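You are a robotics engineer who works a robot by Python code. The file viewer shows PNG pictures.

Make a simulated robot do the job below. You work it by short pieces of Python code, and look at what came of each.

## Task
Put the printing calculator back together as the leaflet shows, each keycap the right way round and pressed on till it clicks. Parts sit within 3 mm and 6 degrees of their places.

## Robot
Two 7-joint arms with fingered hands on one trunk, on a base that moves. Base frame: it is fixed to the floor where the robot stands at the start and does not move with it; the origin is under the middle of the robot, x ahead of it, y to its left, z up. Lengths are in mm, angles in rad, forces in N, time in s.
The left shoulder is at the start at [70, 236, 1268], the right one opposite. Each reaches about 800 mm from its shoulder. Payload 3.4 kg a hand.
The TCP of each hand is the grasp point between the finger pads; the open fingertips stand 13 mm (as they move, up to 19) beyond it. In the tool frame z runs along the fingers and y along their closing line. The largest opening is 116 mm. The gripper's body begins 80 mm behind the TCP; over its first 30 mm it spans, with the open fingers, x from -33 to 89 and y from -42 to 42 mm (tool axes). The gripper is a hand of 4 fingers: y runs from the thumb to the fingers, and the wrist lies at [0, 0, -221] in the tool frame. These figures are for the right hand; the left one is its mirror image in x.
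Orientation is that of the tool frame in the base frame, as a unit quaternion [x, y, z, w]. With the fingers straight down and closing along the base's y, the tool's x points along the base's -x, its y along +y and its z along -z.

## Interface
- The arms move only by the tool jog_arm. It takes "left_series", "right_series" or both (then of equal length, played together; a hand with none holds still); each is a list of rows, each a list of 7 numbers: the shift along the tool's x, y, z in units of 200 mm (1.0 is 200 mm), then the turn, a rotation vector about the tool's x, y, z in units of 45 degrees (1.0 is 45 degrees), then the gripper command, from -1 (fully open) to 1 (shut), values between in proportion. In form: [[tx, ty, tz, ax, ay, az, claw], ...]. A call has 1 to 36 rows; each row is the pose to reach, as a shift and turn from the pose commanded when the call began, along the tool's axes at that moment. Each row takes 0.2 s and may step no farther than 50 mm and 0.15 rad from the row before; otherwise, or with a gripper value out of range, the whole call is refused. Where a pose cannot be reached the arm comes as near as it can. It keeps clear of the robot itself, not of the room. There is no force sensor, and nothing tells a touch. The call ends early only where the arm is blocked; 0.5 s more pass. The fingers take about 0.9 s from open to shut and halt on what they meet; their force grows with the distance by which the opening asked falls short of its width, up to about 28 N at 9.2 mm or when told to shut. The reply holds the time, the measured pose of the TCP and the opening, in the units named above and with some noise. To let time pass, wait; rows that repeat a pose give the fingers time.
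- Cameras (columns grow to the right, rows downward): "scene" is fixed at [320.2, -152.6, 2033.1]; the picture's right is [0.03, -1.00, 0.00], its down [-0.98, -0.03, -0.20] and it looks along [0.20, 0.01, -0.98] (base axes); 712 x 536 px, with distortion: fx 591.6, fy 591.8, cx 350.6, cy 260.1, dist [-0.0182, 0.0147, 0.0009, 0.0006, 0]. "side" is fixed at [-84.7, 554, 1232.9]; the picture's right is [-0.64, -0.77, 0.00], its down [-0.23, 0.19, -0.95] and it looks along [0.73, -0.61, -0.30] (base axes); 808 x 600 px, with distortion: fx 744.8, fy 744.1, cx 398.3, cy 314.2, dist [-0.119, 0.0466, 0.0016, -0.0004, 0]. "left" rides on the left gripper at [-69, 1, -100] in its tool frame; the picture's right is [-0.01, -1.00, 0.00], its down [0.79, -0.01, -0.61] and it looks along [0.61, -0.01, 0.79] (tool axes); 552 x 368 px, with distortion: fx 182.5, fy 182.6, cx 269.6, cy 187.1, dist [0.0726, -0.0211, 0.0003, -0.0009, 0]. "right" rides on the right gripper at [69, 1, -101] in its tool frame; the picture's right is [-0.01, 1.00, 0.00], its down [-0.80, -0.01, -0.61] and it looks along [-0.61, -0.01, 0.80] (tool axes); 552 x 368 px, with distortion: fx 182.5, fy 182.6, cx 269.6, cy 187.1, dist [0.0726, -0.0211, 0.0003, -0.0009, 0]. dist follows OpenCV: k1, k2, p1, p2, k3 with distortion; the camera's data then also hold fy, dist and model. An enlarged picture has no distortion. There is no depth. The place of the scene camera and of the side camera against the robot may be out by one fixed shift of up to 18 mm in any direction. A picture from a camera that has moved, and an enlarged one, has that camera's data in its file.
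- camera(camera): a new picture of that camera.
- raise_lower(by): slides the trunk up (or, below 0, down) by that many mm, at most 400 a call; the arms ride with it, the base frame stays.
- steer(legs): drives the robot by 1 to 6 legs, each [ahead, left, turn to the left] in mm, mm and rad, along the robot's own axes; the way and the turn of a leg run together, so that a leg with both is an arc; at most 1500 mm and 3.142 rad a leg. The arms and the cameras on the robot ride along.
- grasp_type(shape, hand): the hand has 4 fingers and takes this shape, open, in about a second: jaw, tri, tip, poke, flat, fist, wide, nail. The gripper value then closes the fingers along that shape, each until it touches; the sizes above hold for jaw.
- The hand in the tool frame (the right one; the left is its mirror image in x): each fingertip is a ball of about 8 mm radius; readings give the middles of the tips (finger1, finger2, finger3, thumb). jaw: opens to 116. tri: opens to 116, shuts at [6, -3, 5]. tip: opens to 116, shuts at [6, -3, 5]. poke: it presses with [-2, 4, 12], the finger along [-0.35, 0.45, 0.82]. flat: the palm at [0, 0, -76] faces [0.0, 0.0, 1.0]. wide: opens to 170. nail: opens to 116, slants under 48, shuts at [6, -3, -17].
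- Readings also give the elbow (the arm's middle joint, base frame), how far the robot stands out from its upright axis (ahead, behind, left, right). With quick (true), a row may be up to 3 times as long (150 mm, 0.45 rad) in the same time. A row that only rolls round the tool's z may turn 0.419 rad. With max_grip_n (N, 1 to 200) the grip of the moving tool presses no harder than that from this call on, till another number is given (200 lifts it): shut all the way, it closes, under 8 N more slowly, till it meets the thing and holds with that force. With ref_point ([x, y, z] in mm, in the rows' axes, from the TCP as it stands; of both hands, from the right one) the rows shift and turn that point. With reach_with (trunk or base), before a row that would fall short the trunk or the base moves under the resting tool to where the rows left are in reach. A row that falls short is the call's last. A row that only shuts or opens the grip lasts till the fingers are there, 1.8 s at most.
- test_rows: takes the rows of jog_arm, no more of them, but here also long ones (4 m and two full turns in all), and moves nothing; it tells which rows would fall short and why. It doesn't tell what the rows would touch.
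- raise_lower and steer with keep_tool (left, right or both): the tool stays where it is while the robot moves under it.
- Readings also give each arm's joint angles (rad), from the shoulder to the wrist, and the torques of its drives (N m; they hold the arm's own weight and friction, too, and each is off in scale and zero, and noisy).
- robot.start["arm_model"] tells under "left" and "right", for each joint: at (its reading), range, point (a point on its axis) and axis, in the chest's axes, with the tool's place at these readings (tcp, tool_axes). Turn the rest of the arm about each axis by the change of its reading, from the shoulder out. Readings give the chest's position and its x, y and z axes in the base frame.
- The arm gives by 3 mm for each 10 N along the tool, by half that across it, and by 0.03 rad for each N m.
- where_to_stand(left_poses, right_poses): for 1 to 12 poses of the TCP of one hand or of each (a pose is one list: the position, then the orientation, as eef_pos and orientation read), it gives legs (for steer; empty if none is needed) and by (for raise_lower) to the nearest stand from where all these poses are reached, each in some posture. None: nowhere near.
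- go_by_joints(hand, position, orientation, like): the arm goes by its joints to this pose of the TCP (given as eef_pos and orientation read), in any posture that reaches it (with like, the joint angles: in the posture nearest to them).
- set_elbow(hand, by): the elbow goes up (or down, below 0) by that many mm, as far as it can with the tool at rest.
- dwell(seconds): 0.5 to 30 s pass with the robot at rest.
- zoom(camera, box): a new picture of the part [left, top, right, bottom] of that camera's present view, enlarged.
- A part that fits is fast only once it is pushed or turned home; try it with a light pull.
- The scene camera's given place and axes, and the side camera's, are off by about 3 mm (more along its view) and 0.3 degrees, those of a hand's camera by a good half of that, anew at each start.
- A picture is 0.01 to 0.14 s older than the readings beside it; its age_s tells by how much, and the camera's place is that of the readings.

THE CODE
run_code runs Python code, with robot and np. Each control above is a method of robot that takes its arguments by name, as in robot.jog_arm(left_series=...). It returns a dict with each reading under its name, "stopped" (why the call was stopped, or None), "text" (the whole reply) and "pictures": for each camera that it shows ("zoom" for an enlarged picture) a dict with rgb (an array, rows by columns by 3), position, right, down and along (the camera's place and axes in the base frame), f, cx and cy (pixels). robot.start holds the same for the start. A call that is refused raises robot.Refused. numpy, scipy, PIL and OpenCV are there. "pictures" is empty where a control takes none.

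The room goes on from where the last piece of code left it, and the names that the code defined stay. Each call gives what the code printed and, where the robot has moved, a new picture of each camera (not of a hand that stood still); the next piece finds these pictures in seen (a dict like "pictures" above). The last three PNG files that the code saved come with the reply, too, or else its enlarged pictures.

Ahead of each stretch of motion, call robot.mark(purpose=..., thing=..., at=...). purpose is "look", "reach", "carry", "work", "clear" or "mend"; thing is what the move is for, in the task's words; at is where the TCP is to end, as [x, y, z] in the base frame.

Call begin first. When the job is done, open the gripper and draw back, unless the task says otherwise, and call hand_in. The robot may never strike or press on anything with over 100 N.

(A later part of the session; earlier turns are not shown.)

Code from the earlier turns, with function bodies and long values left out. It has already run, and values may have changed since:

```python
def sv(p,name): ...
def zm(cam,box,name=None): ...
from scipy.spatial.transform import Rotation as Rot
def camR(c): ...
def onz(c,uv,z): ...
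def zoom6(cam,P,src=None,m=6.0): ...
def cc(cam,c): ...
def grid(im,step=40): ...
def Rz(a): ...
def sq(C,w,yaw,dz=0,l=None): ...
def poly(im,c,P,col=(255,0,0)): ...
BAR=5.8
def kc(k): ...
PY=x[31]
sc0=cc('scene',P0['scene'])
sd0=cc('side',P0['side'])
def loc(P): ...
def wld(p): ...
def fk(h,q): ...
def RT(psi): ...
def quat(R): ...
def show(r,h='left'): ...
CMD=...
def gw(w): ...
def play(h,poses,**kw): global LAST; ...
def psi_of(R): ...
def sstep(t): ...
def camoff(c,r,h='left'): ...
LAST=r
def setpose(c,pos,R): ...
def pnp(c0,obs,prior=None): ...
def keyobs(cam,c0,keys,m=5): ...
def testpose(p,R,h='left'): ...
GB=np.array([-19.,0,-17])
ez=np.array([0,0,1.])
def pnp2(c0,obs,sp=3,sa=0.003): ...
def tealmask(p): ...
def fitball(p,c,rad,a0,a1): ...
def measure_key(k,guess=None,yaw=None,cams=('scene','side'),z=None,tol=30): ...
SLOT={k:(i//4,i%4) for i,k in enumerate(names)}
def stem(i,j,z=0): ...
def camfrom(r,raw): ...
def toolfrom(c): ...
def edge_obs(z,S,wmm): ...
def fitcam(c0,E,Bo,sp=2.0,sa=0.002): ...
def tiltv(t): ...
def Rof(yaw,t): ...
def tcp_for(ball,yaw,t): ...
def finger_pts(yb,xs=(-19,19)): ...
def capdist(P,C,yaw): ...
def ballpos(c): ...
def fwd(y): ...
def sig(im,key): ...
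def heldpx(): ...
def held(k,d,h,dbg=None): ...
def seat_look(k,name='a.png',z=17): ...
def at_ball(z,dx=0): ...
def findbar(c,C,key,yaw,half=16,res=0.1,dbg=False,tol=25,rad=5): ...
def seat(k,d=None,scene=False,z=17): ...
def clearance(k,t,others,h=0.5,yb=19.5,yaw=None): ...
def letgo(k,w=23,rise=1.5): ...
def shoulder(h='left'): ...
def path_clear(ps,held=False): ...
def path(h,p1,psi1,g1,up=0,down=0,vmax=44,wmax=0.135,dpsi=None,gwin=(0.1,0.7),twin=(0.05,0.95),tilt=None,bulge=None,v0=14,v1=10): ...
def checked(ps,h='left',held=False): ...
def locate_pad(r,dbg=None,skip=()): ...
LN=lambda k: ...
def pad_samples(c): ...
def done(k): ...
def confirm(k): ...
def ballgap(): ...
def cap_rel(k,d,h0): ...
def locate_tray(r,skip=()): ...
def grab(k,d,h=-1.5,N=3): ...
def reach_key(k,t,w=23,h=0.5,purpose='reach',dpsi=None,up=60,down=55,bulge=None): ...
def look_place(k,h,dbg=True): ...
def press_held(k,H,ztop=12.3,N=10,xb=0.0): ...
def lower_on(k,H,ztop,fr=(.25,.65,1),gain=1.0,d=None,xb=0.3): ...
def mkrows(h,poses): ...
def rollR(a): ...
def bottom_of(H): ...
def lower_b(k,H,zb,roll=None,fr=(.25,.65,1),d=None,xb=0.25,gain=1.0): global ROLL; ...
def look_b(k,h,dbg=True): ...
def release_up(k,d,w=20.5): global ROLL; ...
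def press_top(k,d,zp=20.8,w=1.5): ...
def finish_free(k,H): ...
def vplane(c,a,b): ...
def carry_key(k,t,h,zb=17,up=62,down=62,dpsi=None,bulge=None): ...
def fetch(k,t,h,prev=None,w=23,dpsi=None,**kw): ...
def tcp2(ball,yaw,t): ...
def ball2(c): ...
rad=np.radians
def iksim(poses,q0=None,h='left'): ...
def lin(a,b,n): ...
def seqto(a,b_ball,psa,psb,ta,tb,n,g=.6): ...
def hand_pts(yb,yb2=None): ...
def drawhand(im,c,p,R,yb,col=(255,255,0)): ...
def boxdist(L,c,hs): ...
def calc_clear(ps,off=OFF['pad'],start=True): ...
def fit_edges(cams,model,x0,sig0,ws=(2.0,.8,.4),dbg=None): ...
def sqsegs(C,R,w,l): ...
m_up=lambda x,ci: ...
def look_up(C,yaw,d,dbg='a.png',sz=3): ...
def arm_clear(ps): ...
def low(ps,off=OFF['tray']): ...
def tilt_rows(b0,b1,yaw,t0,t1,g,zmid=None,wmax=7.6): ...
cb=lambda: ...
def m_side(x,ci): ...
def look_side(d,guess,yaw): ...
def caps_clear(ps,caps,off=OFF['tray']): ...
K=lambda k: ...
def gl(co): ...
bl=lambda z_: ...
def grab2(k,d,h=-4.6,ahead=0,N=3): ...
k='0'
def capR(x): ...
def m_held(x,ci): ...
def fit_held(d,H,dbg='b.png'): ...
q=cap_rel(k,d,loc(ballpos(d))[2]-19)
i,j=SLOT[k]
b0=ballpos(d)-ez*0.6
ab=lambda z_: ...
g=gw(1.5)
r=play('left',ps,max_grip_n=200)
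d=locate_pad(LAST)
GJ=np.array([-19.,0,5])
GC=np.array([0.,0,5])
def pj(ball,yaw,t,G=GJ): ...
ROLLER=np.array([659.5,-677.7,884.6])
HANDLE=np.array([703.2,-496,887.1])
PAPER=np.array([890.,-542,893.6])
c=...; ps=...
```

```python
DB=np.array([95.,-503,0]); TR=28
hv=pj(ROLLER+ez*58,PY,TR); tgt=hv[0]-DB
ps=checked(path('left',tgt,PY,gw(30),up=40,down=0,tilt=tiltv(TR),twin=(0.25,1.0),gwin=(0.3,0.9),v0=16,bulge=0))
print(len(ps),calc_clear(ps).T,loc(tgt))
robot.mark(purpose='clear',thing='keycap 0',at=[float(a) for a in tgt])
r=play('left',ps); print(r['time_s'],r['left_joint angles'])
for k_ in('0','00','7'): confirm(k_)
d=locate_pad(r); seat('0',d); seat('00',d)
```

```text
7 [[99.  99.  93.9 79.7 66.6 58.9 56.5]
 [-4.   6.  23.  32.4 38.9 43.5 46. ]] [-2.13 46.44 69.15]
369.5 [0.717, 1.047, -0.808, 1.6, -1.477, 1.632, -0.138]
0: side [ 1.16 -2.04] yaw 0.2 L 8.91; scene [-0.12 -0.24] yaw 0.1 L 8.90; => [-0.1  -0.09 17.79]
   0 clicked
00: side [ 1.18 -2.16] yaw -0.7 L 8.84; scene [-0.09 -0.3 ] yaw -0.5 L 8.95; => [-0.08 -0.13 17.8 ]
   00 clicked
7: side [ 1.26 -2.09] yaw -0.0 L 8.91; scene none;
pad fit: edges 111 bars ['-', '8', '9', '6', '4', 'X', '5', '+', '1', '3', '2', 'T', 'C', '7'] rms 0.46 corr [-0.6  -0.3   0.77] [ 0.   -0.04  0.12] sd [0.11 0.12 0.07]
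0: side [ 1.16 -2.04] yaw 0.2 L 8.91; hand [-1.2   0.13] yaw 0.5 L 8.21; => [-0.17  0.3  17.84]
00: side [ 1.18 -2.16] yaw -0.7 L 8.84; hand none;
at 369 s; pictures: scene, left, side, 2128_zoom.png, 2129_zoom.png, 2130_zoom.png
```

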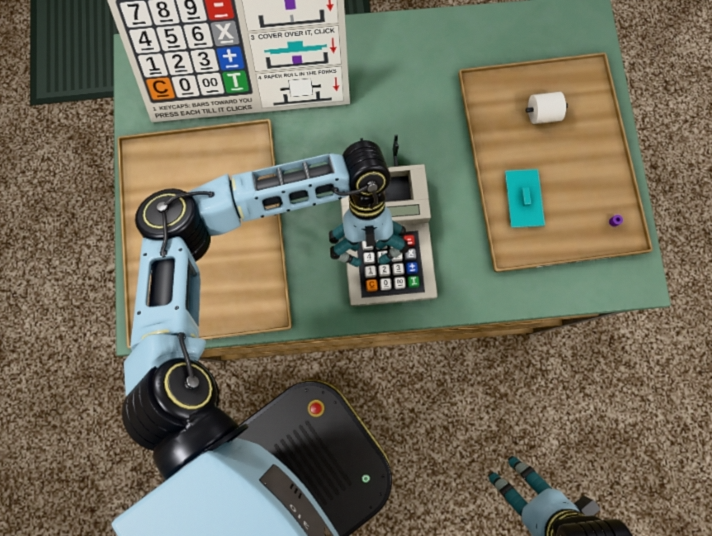

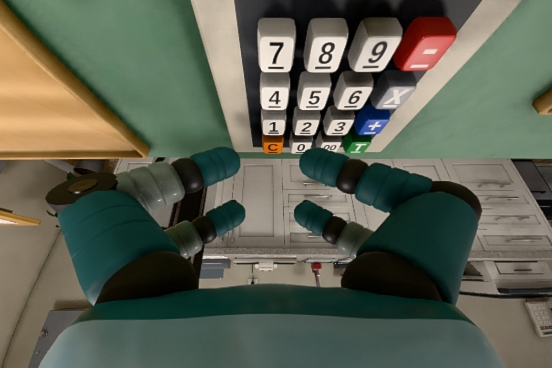

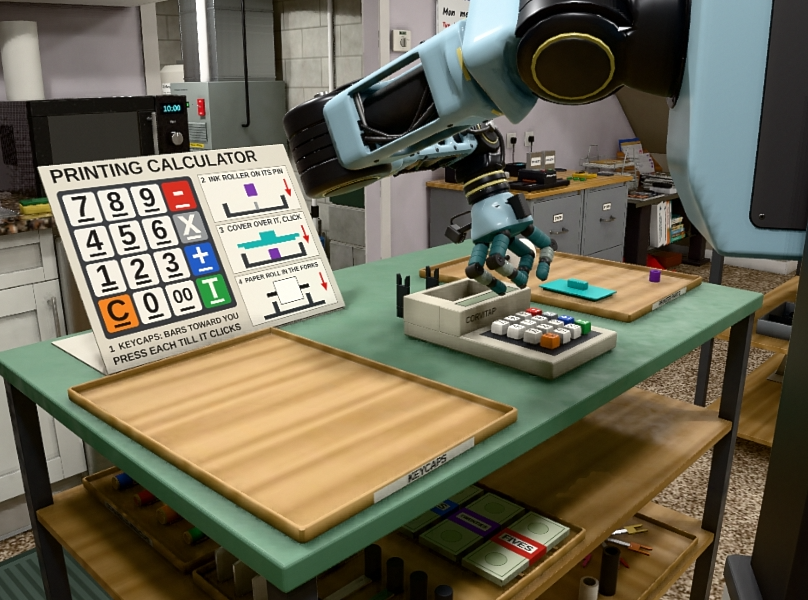

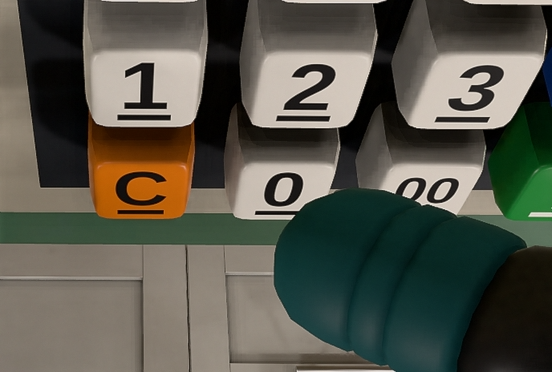

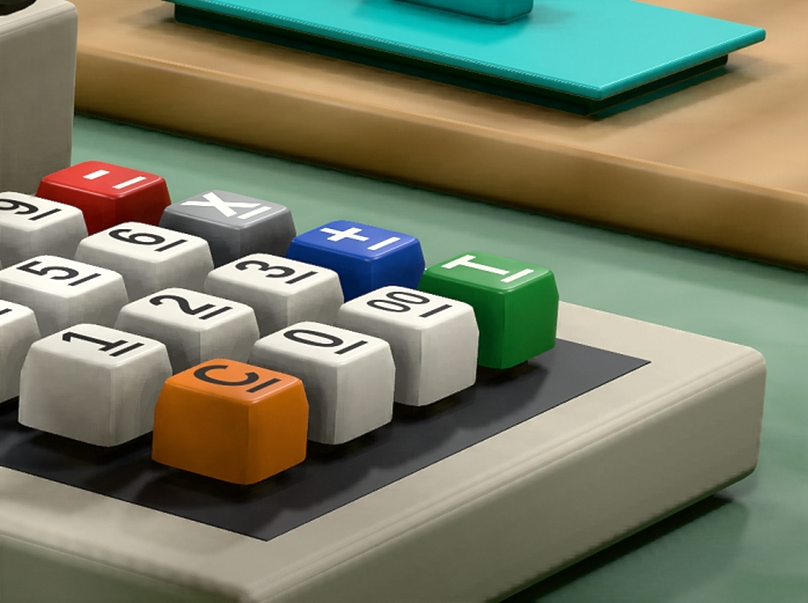

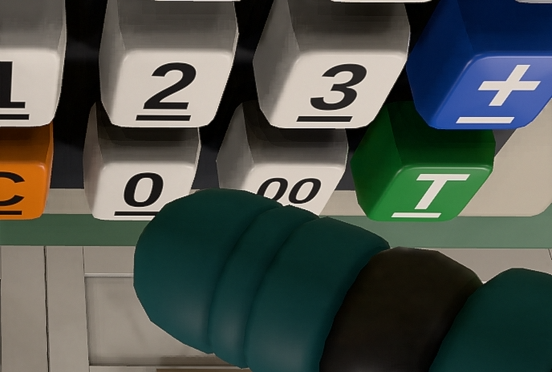

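```python
V={}
for nm,P,m1,m2 in(('cover',HANDLE-ez*10,7,7),('roller',ROLLER-ez*10,16,14),('paper',PAPER,11,9),('forks',wld([234.6,0,25]),10,10)):
    V[nm]=(cc('side',zoom6('side',P,sd0,m1)),cc('scene',zoom6('scene',P,sc0,m2)))
pair=lambda nm:np.hstack([V[nm][0]['rgb'][:536],V[nm][1]['rgb'][:536]])
sv(pair('cover'),'a.png'); sv(pair('paper'),'b.png'); sv(pair('forks'),'c.png'); print([v[0]['rgb'].shape for v in V.values()],[v[1]['rgb'].shape for v in V.values()])
```

```text
[(603, 808, 3), (603, 808, 3), (603, 808, 3), (603, 808, 3)] [(539, 712, 3), (539, 712, 3), (539, 712, 3), (539, 712, 3)]
at 369 s; pictures: a.png, b.png, c.png
```

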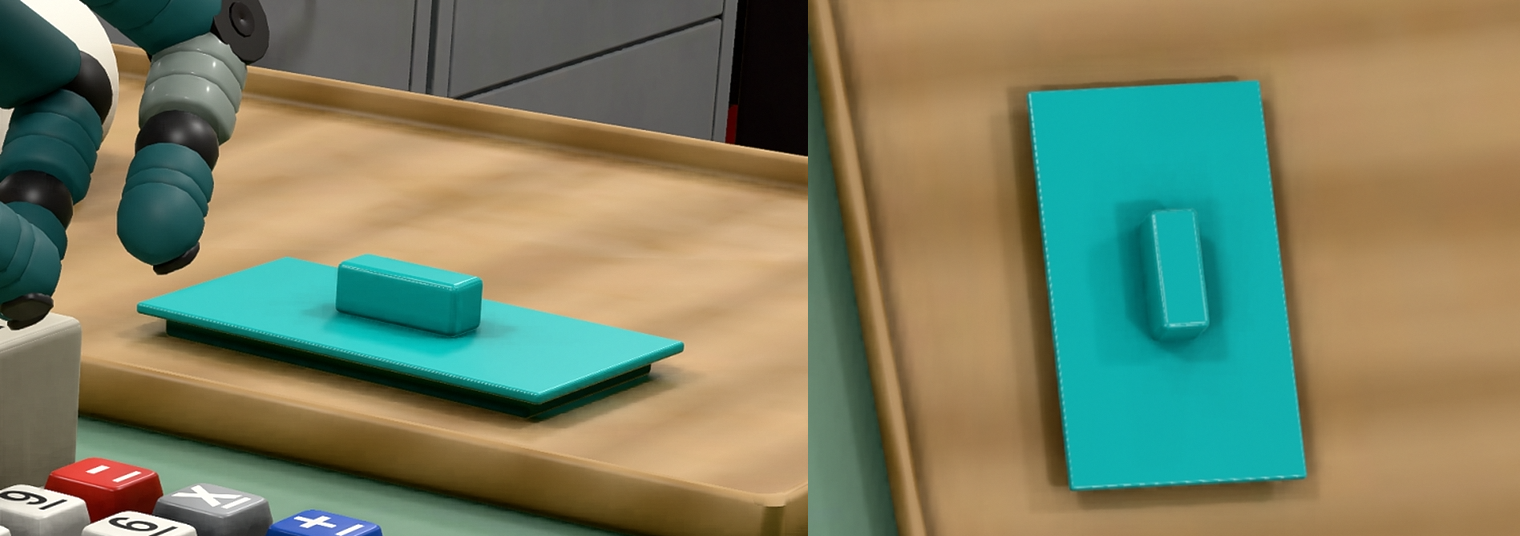

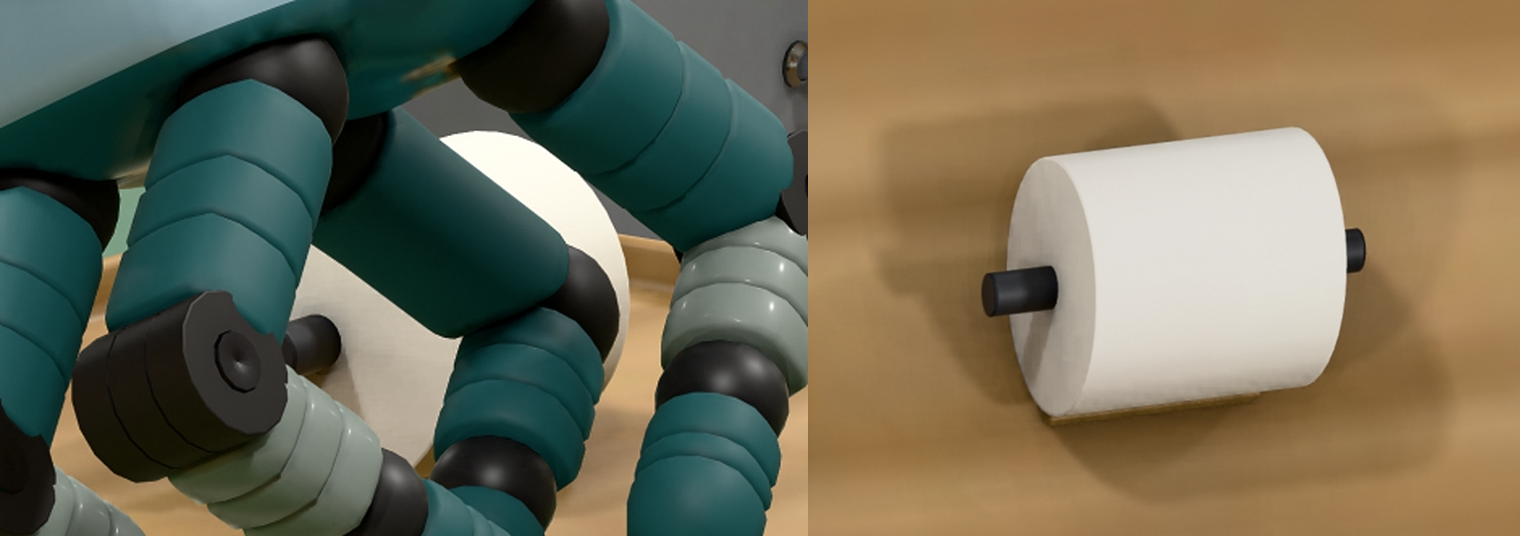

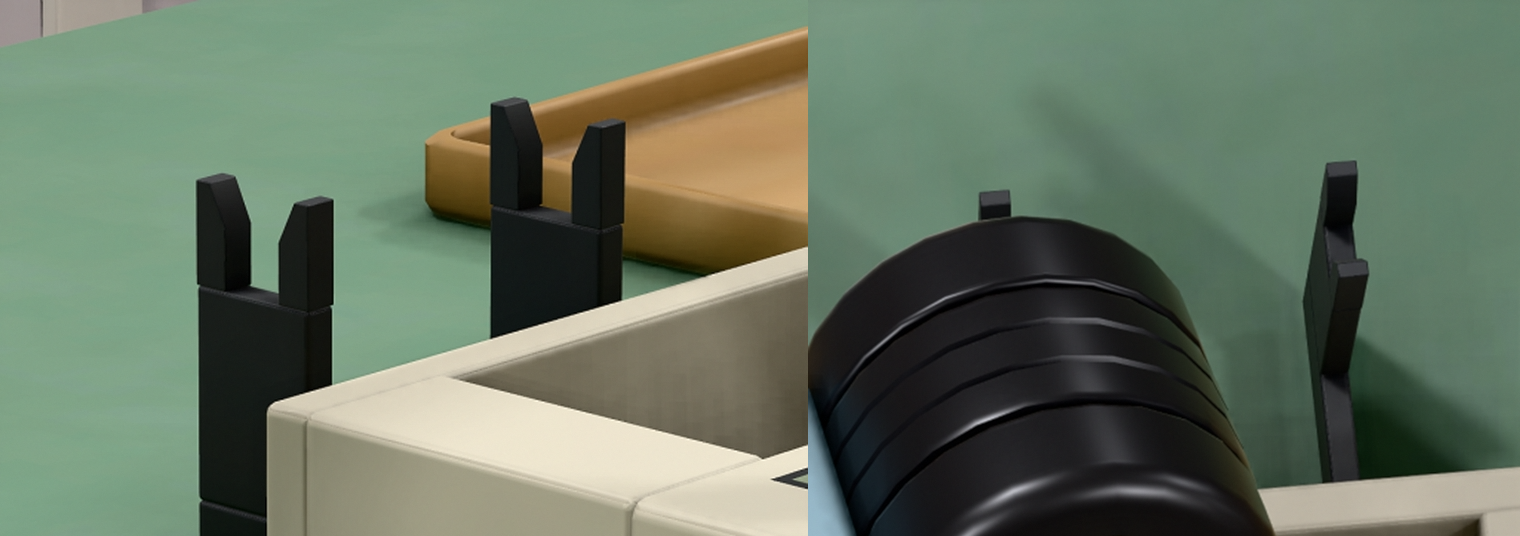

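```python
hd=LAST['robot x, y, heading'][2]; leg=[float(DB@fwd(hd)),float(DB@fwd(hd+np.pi/2)),0.0]; print(leg)
robot.mark(purpose='reach',thing='ink roller',at=[float(a) for a in pj(ROLLER-ez*5,PY,TR)[0]])
pre_p=np.array(LAST['left_eef_pos']); pre_b=np.array(LAST['robot x, y, heading'])
r=robot.steer(legs=[leg]); print(r['stopped'],r['time_s'],r['robot x, y, heading'],r['left_eef_pos'],r['left_orientation'])
r=robot.grasp_type(shape='jaw',hand='left'); LAST=r; print(r['text'])
```

```text
[455.659710770158, -233.25571371534713, 0.0]
None 373.1 [159.6, -513.6, -0.921] [639.6, -684.5, 955.8] [-0.047, 0.969, -0.012, -0.242]
time_s: 374.0
left_eef_pos: [638.8, -685.6, 956.0]
left_orientation: [-0.047, 0.969, -0.013, -0.242]
left_width: 114.2
left_shape: jaw
left_fingertips: [[-18.8, 63.4, 4.8], [19.3, 64.3, 5.2], [19.6, -63.1, 5.3], [-18.3, -65.0, 5.3]]
left_joint angles: [0.717, 1.047, -0.808, 1.6, -1.475, 1.632, -0.138]
left_joint torques: [10.09, 3.27, 8.33, 3.01, 0.3, 0.22, -0.05]
left_elbow: [640.6, -383.5, 1165.9]
right_eef_pos: [241.8, -915.4, 1127.4]
right_orientation: [0.448, 0.894, 0.0, 0.0]
right_width: 116.1
right_shape: jaw
right_fingertips: [[18.9, 66.3, 5.5], [-18.6, 66.4, 4.7], [-19.0, -66.9, 4.7], [19.0, -66.2, 4.8]]
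right_joint angles: [-0.565, 2.358, 0.768, 2.197, -1.012, 1.236, 2.609]
right_joint torques: [7.93, 2.43, 4.22, -3.02, -0.01, 0.0, -0.02]
right_elbow: [-55.6, -919.2, 1432.8]
trunk travel left (down, up): [-776.0, 164.0]
robot x, y, heading: [159.6, -513.6, -0.921]
stands out: [532.0, 263.0, 535.0, 489.0]
chest position: [160.1, -515.8, 1270.3]
chest axes: [[0.6009, -0.7993, -0.0022], [0.7993, 0.6009, -0.0005], [0.0018, -0.0015, 1.0]]
at 374 s; pictures: scene, right, left, side
```

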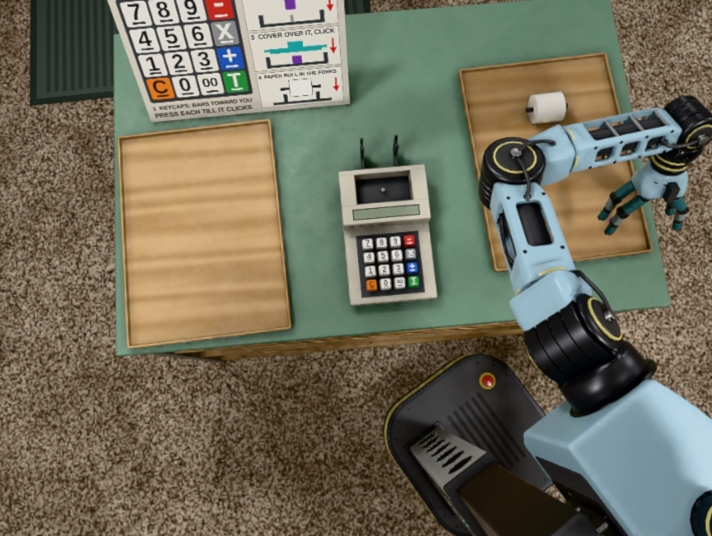

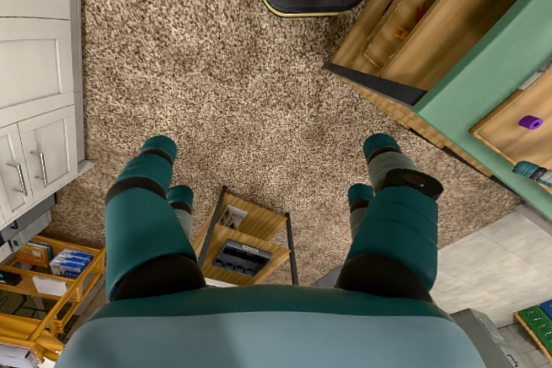

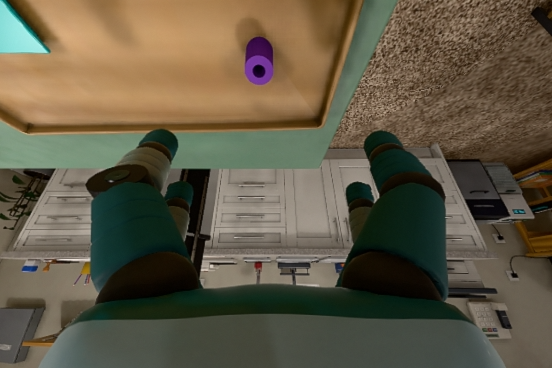

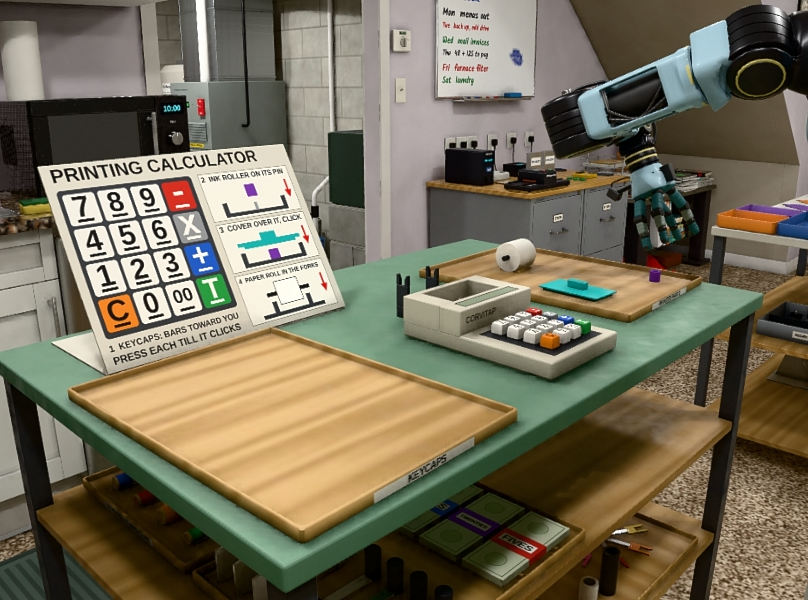

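```python
c=CMD['left']; dh=-0.015; nb=np.array(r['robot x, y, heading'])
CMD['left']=dict(p=np.r_[nb[:2],0]+Rz(dh)@(c['p']-np.r_[pre_b[:2],0]),R=Rz(dh)@c['R'],g=-1.0); print(CMD['left']['p'],r['left_eef_pos'])
import io,contextlib
out=[]
for k_ in SLOT:
    with contextlib.redirect_stdout(io.StringIO()): o=seat(k_,None,True)
    out.append((k_,None if o is None else (loc(o[0]+BAR*fwd(o[1]))-loc(stem(*SLOT[k_]))).round(1).tolist(),None if o is None else round(np.degrees(o[1]-PY),1)))
print(out)
def circ(C,r_,angs,ax=(np.array([1.,0,0]),np.array([0,1.,0])),da=.06):
    P=lambda a:C+r_*(np.cos(a)*ax[0]+np.sin(a)*ax[1]); return [(P(a-da),P(a+da)) for a in angs]
def sil(C,r_,z0,z1,cam,axis=np.array([0,0,1.])):
    v=cam['position']-C; v=v-axis*(v@axis); D=np.linalg.norm(v); v/=D; n=np.cross(axis,v); cs=r_/D
    return [(C+r_*(cs*v+s_*np.sqrt(1-cs*cs)*n)+axis*z0,C+r_*(cs*v+s_*np.sqrt(1-cs*cs)*n)+axis*z1) for s_ in(1,-1)]
def roller_model(cams):
    def m(x,ci):
        C=x[:3]; cam=cams[ci]; v=cam['position']-C; a0=np.arctan2(v[1],v[0])
        return circ(C,x[3],a0+np.pi+np.linspace(-1.2,1.2,6))+sil(C,x[3],-3,-x[5]+3,cam)+circ(C,x[4],a0+np.linspace(0,2*np.pi,7)[:-1],da=.12)+circ(C-ez*x[5],x[3],a0+np.linspace(-.9,.9,4))
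    return m
cs_=list(V['roller']); xr,rms=fit_edges(cs_,roller_model(cs_),np.r_[ROLLER,10,4.5,20],np.array([3,3,3,1,1,2]),ws=(2,1,.6),dbg='a.png'); print(xr,rms)
d=camfrom(r,robot.camera(camera='left')['pictures']['left']); z=setpose(zoom6('left',ROLLER-ez*8,d,5),d['position'],camR(d))
xh,rms=fit_edges([z],roller_model([z]),np.r_[xr[:6]],np.array([4,4,4,.01,.3,.01]),ws=(3,1.5,.6,.4),dbg='b.png'); print(xh,rms,'hand-fixed',xh[:3]-xr[:3])
sv(zoom6('side',ballpos(d)+ez*20,sd0,7),'c.png')
```

```text
[ 637.99 -682.2   955.93] [638.8, -685.6, 956.0]
[('7', [-0.2, -0.1, 17.8], np.float64(-0.0)), ('8', [-0.1, -0.1, 17.8], np.float64(0.0)), ('9', [-0.1, -0.1, 17.7], np.float64(-0.5)), ('-', [0.0, -0.2, 17.7], np.float64(0.2)), ('4', [-0.1, -0.1, 17.7], np.float64(-0.4)), ('5', [-0.1, -0.1, 17.7], np.float64(0.0)), ('6', [-0.1, -0.1, 17.7], np.float64(0.4)), ('X', [-0.0, -0.2, 17.6], np.float64(-0.7)), ('1', [-0.2, -0.1, 17.8], np.float64(0.3)), ('2', [-0.1, -0.1, 17.7], np.float64(0.2)), ('3', [-0.0, -0.2, 17.7], np.float64(0.4)), ('+', [-0.1, -0.1, 17.7], np.float64(0.3)), ('C', [-0.1, -0.1, 17.7], np.float64(0.5)), ('0', [-0.1, -0.1, 17.8], np.float64(0.1)), ('00', [-0.1, -0.1, 17.8], np.float64(-0.5)), ('T', [-0.1, -0.1, 17.8], np.float64(0.1))]
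[ 659.38 -678.    884.32    9.98    4.48   20.08] 0.07659764238542908
[ 657.69 -675.99  884.13    9.98    4.49   20.08] 0.022730056674812867 hand-fixed [-1.68  2.01 -0.19]
at 374 s; pictures: a.png, b.png, c.png
```

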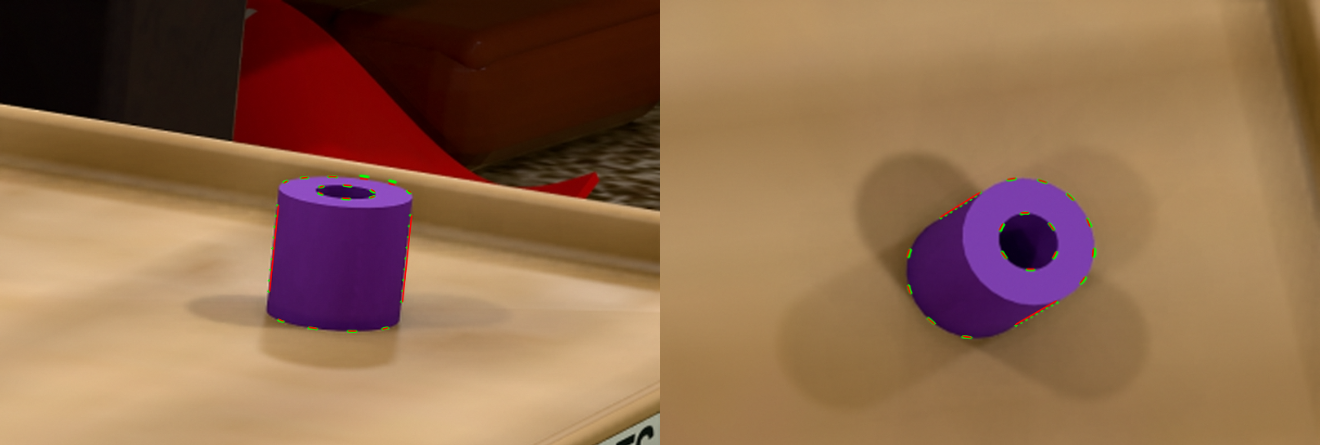

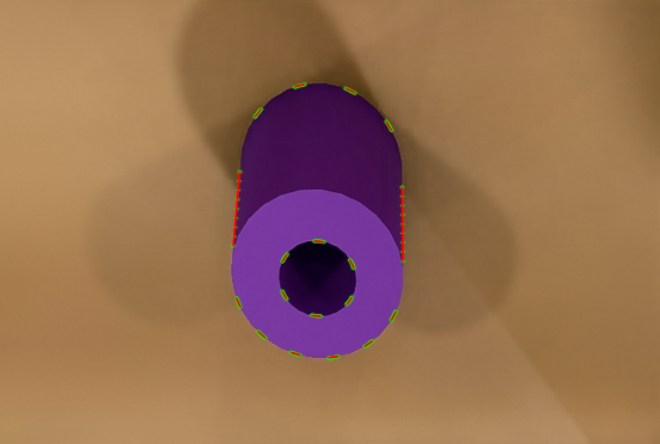

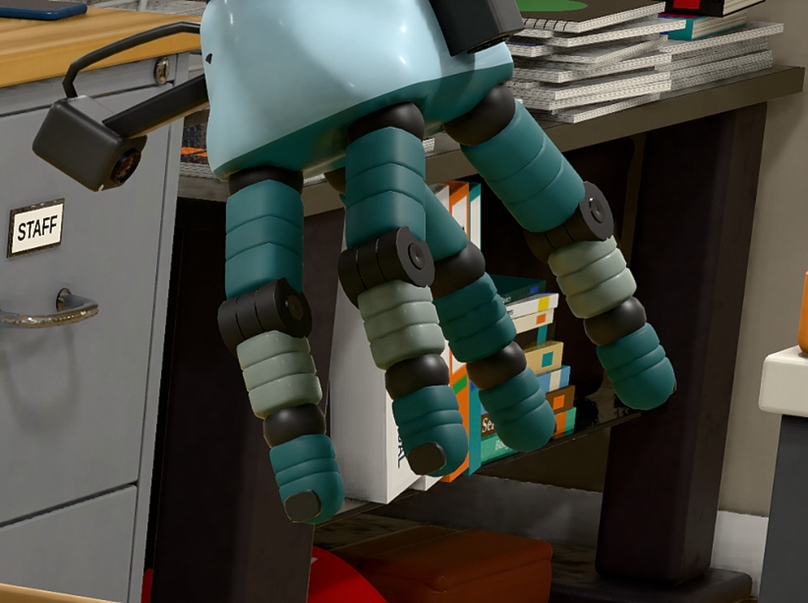

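```python
GBN=GB.copy(); GB=GJ.copy(); RD=np.array([10.,4.5,20.])
def look_roller(guess,d,dbg='b.png',ws=(2.5,1.2,.6,.4)):
    z=setpose(zoom6('left',guess-ez*8,d,4.5),d['position'],camR(d))
    x,rms=fit_edges([z],roller_model([z]),np.r_[guess,RD],np.array([4,4,4,.01,.01,.01]),ws=ws,dbg=dbg)
    print('roller top',x[:3],'rms %.3f'%rms,'rel ball',(x[:3]-ballpos(d))@Rz(psi_of(toolfrom(d)[1]))); return x[:3]
now=lambda r:camfrom(r,robot.camera(camera='left')['pictures']['left'])
c=CMD['left']; dl=xh[:3]+ez*14-ballpos(d); Rn=Rof(PY,TR); arm=c['R']@GB-Rn@GB
ps=[]
for f_,g_ in((.08,gw(90)),(.3,gw(62)),(.58,gw(40)),(.82,gw(29)),(.96,gw(29)),(1,gw(29))):
    s_=min(1,f_*1.4); ps.append((c['p']+dl*[s_,s_,f_]+arm,Rn,g_))
r=play('left',ps,max_grip_n=5); print(r['time_s'],r['left_width'],r['left_fingertips'])
d=now(r); xh=look_roller(xh[:3],d); sv(zoom6('side',ballpos(d)+ez*30,sd0,8),'c.png')
```

```text
375.8 29.9 [[-18.9, 22.8, 5.6], [18.6, 22.3, 5.2], [18.7, -23.3, 4.9], [-19.4, -23.0, 4.9]]
roller top [ 658.81 -675.45  884.71] rms 0.025 rel ball [  0.25  -0.15 -13.27]
at 376 s; pictures: scene, left, side, b.png, c.png
```

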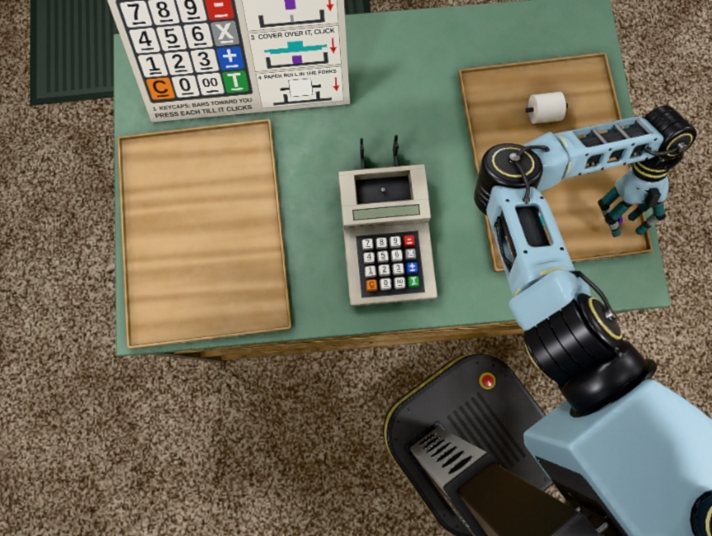

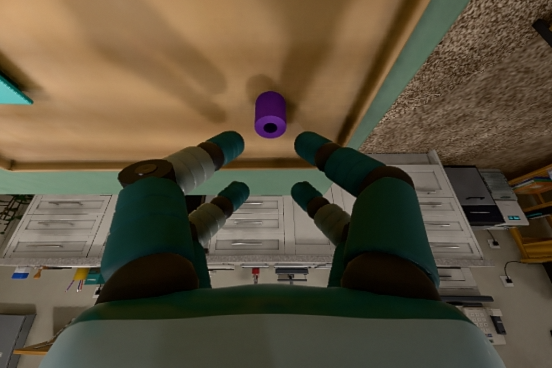

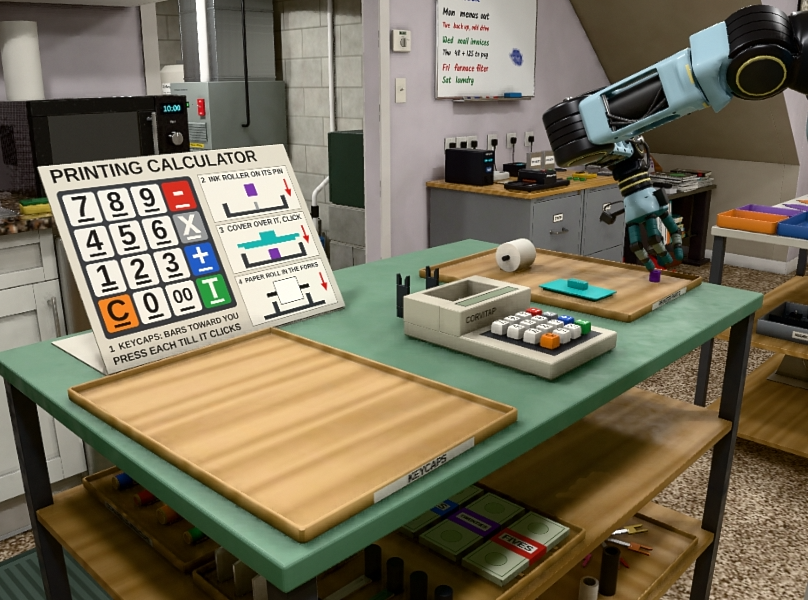

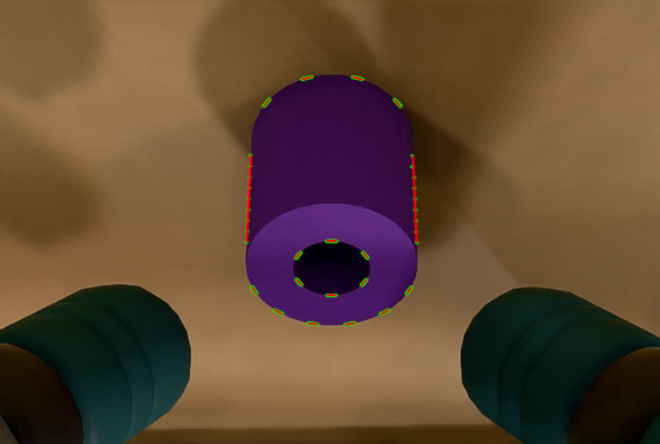

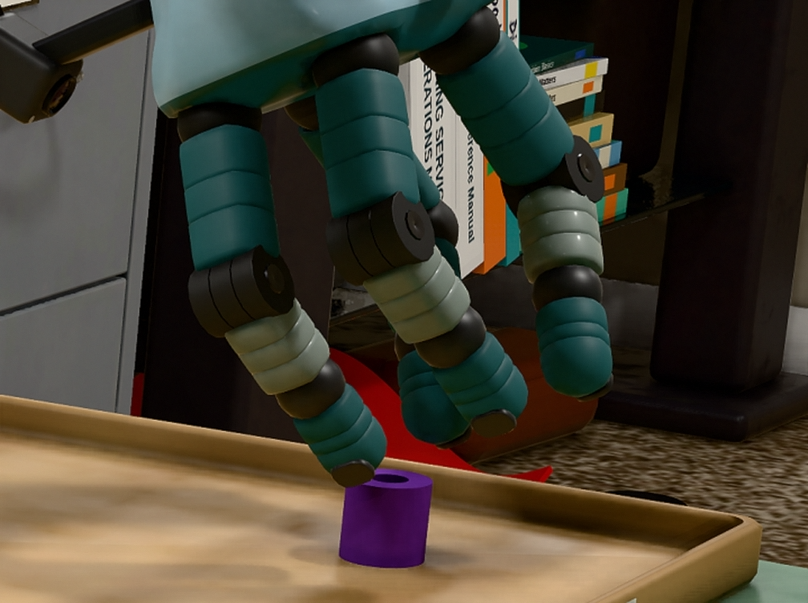

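```python
c=CMD['left']; dl=xh-ez*5.5-ballpos(d)
r=play('left',[(c['p']+dl*[1,1,f_],c['R'],c['g']) for f_ in(.12,.5,.88,1)]); d=now(r); xh=look_roller(xh,d,None)
e=(xh-ez*5.5-ballpos(d))@Rz(PY); assert np.abs(e).max()<3
e=np.where(np.abs(e)>[.6,1.0,1.2],e,0); c=CMD['left']; p1=c['p']+Rz(PY)@e
r=play('left',([(p1,c['R'],c['g'])] if np.any(e) else [])+[(p1,c['R'],1.0)],max_grip_n=5); print(e,r['time_s'],r['left_fingertips'])
d=now(r); xh=look_roller(xh,d); sv(zoom6('side',ballpos(d)+ez*10,sd0,12),'c.png')
```

```text
roller top [ 658.2  -674.09  884.2 ] rms 0.024 rel ball [0.02 0.96 4.88]
[0. 0. 0.] 378.2 [[-19.1, 16.9, 4.4], [19.1, 8.8, 5.8], [18.9, -7.4, 5.0], [-19.1, -17.3, 5.2]]
roller top [ 658.27 -674.87  884.24] rms 0.037 rel ball [0.14 0.15 4.76]
at 378 s; pictures: scene, left, side, b.png, c.png
```

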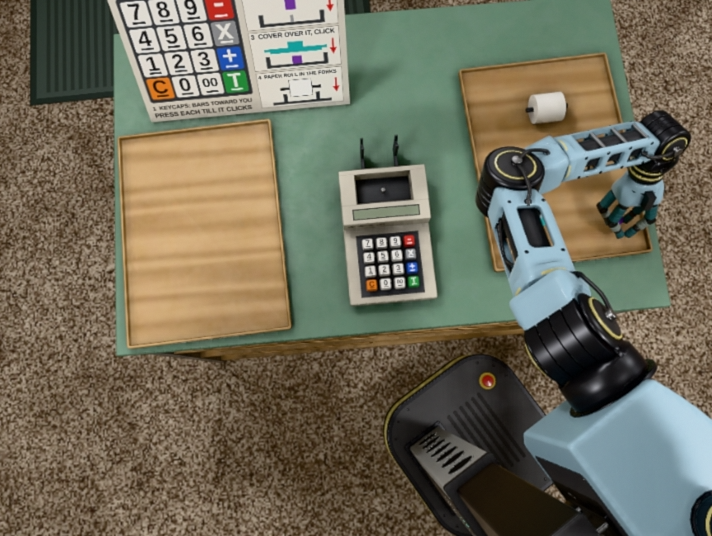

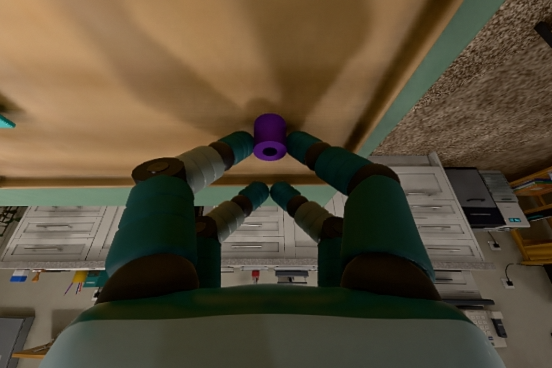

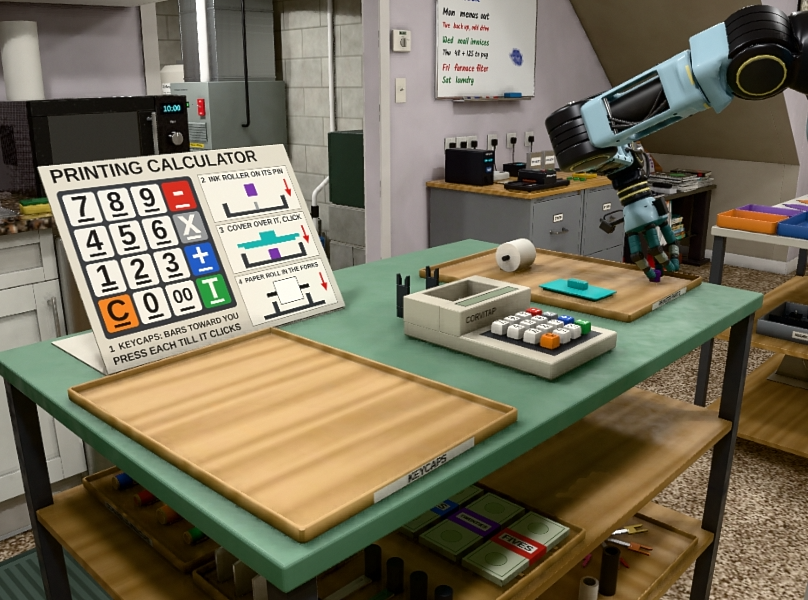

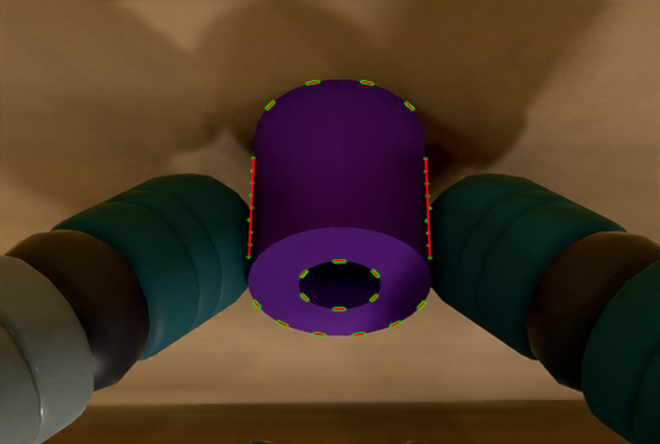

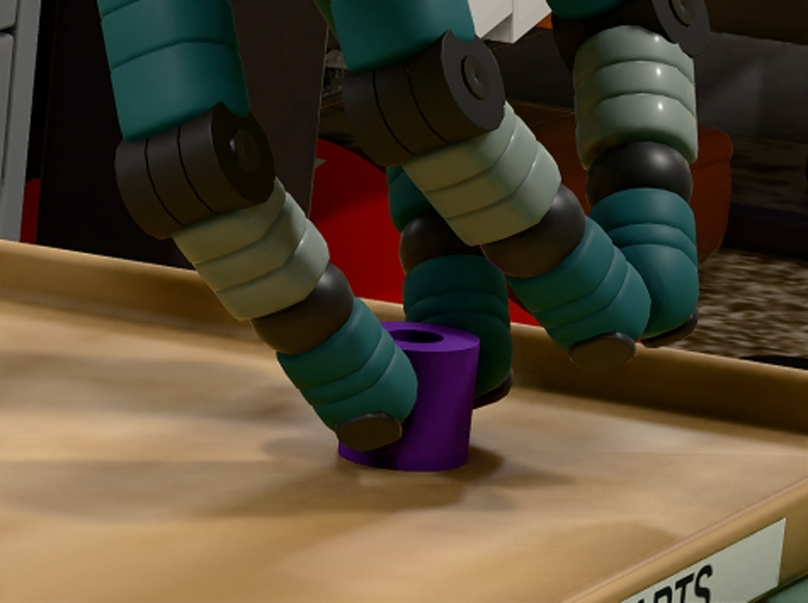

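```python
RL=Rz(PY)
def well_model(x,ci):
    P=lambda a,b,z_=x[4]:wld([a,b,z_]); x0,x1,y0,y1=x[:4]
    return [(P(x0,y0+6),P(x0,y1-6)),(P(x1,y0+6),P(x1,y1-6)),(P(x0+5,y0),P(x1-5,y0)),(P(x0+5,y1),P(x1-5,y1))]
Wc=[cc('side',zoom6('side',wld([146,0,30]),sd0,7)),cc('scene',zoom6('scene',wld([146,0,30]),sc0,8))]
xw,rms=fit_edges(Wc,well_model,np.array([116,176.5,-55.3,55.3,35]),np.ones(5)*2,ws=(1.2,.8,.5),dbg='a.png'); print('well',xw,rms)
Pc=[cc('side',zoom6('side',wld([146.3,0,21]),sd0,30)),cc('scene',zoom6('scene',wld([146.3,0,15]),sc0,26))]
ims=[]
for c_ in Pc:
    im=c_['rgb'].copy(); poly(im,c_,np.array([s_[0] for s_ in circ(wld([146.3,0,21.7]),3,np.linspace(0,6.28,24))])); poly(im,c_,np.array([s_[0] for s_ in circ(wld([146.3,0,0]),3,np.linspace(0,6.28,24))]),(0,255,0)); ims.append(im[:536])
sv(np.hstack(ims),'b.png')
def hand_pts(yb,yb2=None):
    out=[]
    for x,y in((-19,yb),(19,yb if yb2 is None else yb2)):
        for s in(1,-1):
            a=np.array([x,s*y,5.]); kn=np.array([x,s*(y*.42+36),-33.]); b=np.array([x,s*28,-80.])
            out.append(np.array([np.r_[a+(kn-a)*u,8.5+2*u] for u in np.linspace(0,1,12)])); out.append(np.array([np.r_[kn+(b-kn)*u,12.5] for u in np.linspace(0,1,6)]))
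    out.append(np.array([[x,y,z,3] for x in(-30,30) for y in(-39,0,39) for z in(-79,-100,-120)])); out.append(np.array([[-78,0,-104,24],[42,0,-95,12]]))
    return np.vstack(out)
dd=setpose(d,d['position']+(xr[:3]-xh)*[1,1,1],camR(d)); p,R=toolfrom(dd); print('true-commanded',p-CMD['left']['p'])
s=cc('side',zoom6('side',p+ez*40,sd0,7)); im=s['rgb'].copy(); drawhand(im,s,p,R,17); sv(im,'c.png')
```

```text
well [115.61 177.1  -55.33  55.12  35.36] 0.07013654172414542
true-commanded [ 2.1  -5.53  0.24]
at 378 s; pictures: a.png, b.png, c.png
```

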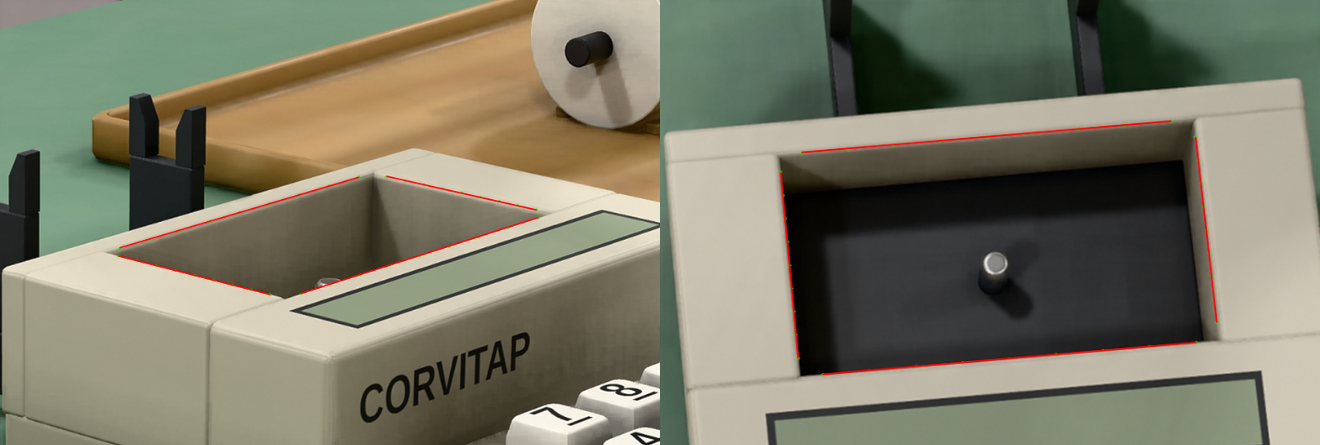

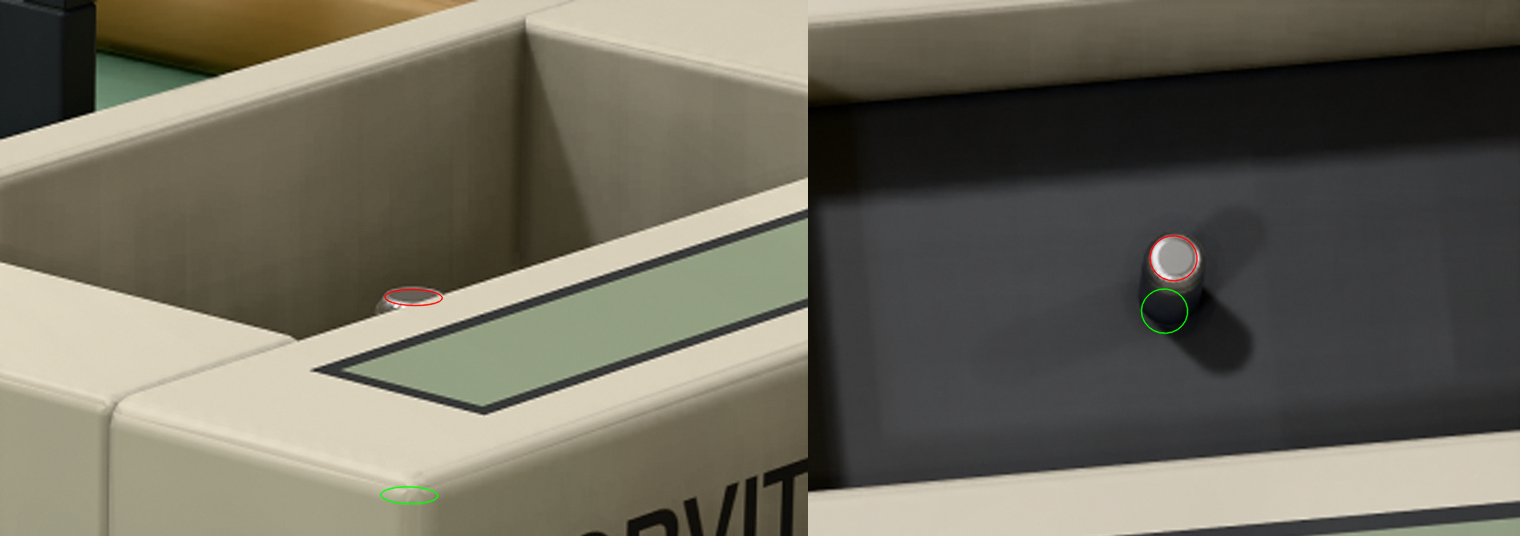

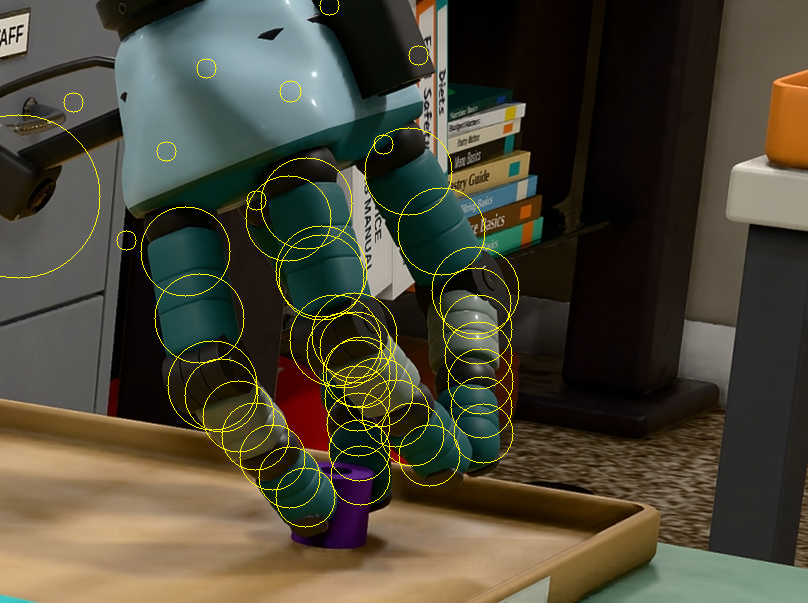

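```python
BOXES=[([95.3,0,17.6],[20.3,85,17.7]),([182,0,17.6],[5,85,17.7]),([146,70.2,17.6],[32,15,17.7]),([146,-70.2,17.6],[32,15,17.7]),([234.6,34,20],[13,3,30]),([234.6,-34,20],[13,3,30]),([50,0,-15],[137,85,15]),([0,0,9],[51,51,9])]
def clear2(ps,off,extra=None,boxes=None,wb=None):
    seq=[(CMD['left']['p'],CMD['left']['R'],CMD['left']['g'])]+list(ps); out=[]
    for (pa,Ra,ga),(pb,Rb,gb) in zip(seq[:-1],seq[1:]):
        w=99
        for s in(.25,.5,.75,1):
            p=pa+(pb-pa)*s+off; R=Rot.from_rotvec(Rot.from_matrix(Rb@Ra.T).as_rotvec()*s).as_matrix()@Ra
            F=hand_pts(8+29*(1-gb)) if wb is None else hand_pts(*wb)
            if extra is not None: F=np.r_[F,extra]
            L=loc(p+F[:,:3]@R.T); w=min(w,min((boxdist(L,c_,h_)-F[:,3]).min() for c_,h_ in (boxes or BOXES)))
        out.append(round(float(w),1))
    return out
OFJ=np.array([2,-4.5,0]); PIN=wld([146.3,0,21.8]); Rn=Rof(PY,TR)
EXR=np.array([np.r_[GB+Rn.T@np.array([10*np.cos(a),10*np.sin(a),-15.3]),0] for a in np.linspace(0,6.28,9)])
tgt=pj(PIN+ez*(14+15.2),PY,TR)[0]-OFJ
ps=path('left',tgt,PY,1.0,up=88,down=44,tilt=tiltv(TR),v0=22,v1=14,vmax=40)
print(len(ps),clear2(ps,OFJ,EXR,wb=(17,8)),[loc(p+R@GB).round().tolist() for p,R,g in ps]); print(robot.test_rows(left_series=mkrows('left',ps))['text'].split('\n')[0])
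```

```text
17 [99.0, 99.0, 99.0, 99.0, 99.0, 99.0, 99.0, 99.0, 99.0, 86.9, 59.1, 37.2, 33.0, 31.4, 31.3, 21.9, 20.8] [[49.0, -459.0, -1.0], [49.0, -459.0, 18.0], [52.0, -444.0, 45.0], [59.0, -409.0, 59.0], [67.0, -372.0, 66.0], [75.0, -334.0, 71.0], [83.0, -296.0, 75.0], [90.0, -259.0, 78.0], [98.0, -221.0, 81.0], [106.0, -183.0, 82.0], [114.0, -145.0, 83.0], [122.0, -107.0, 84.0], [130.0, -69.0, 84.0], [137.0, -31.0, 82.0], [144.0, -0.0, 75.0], [145.0, 5.0, 57.0], [145.0, 5.0, 51.0]]
every row is in reach
at 378 s; pictures: scene, side
```

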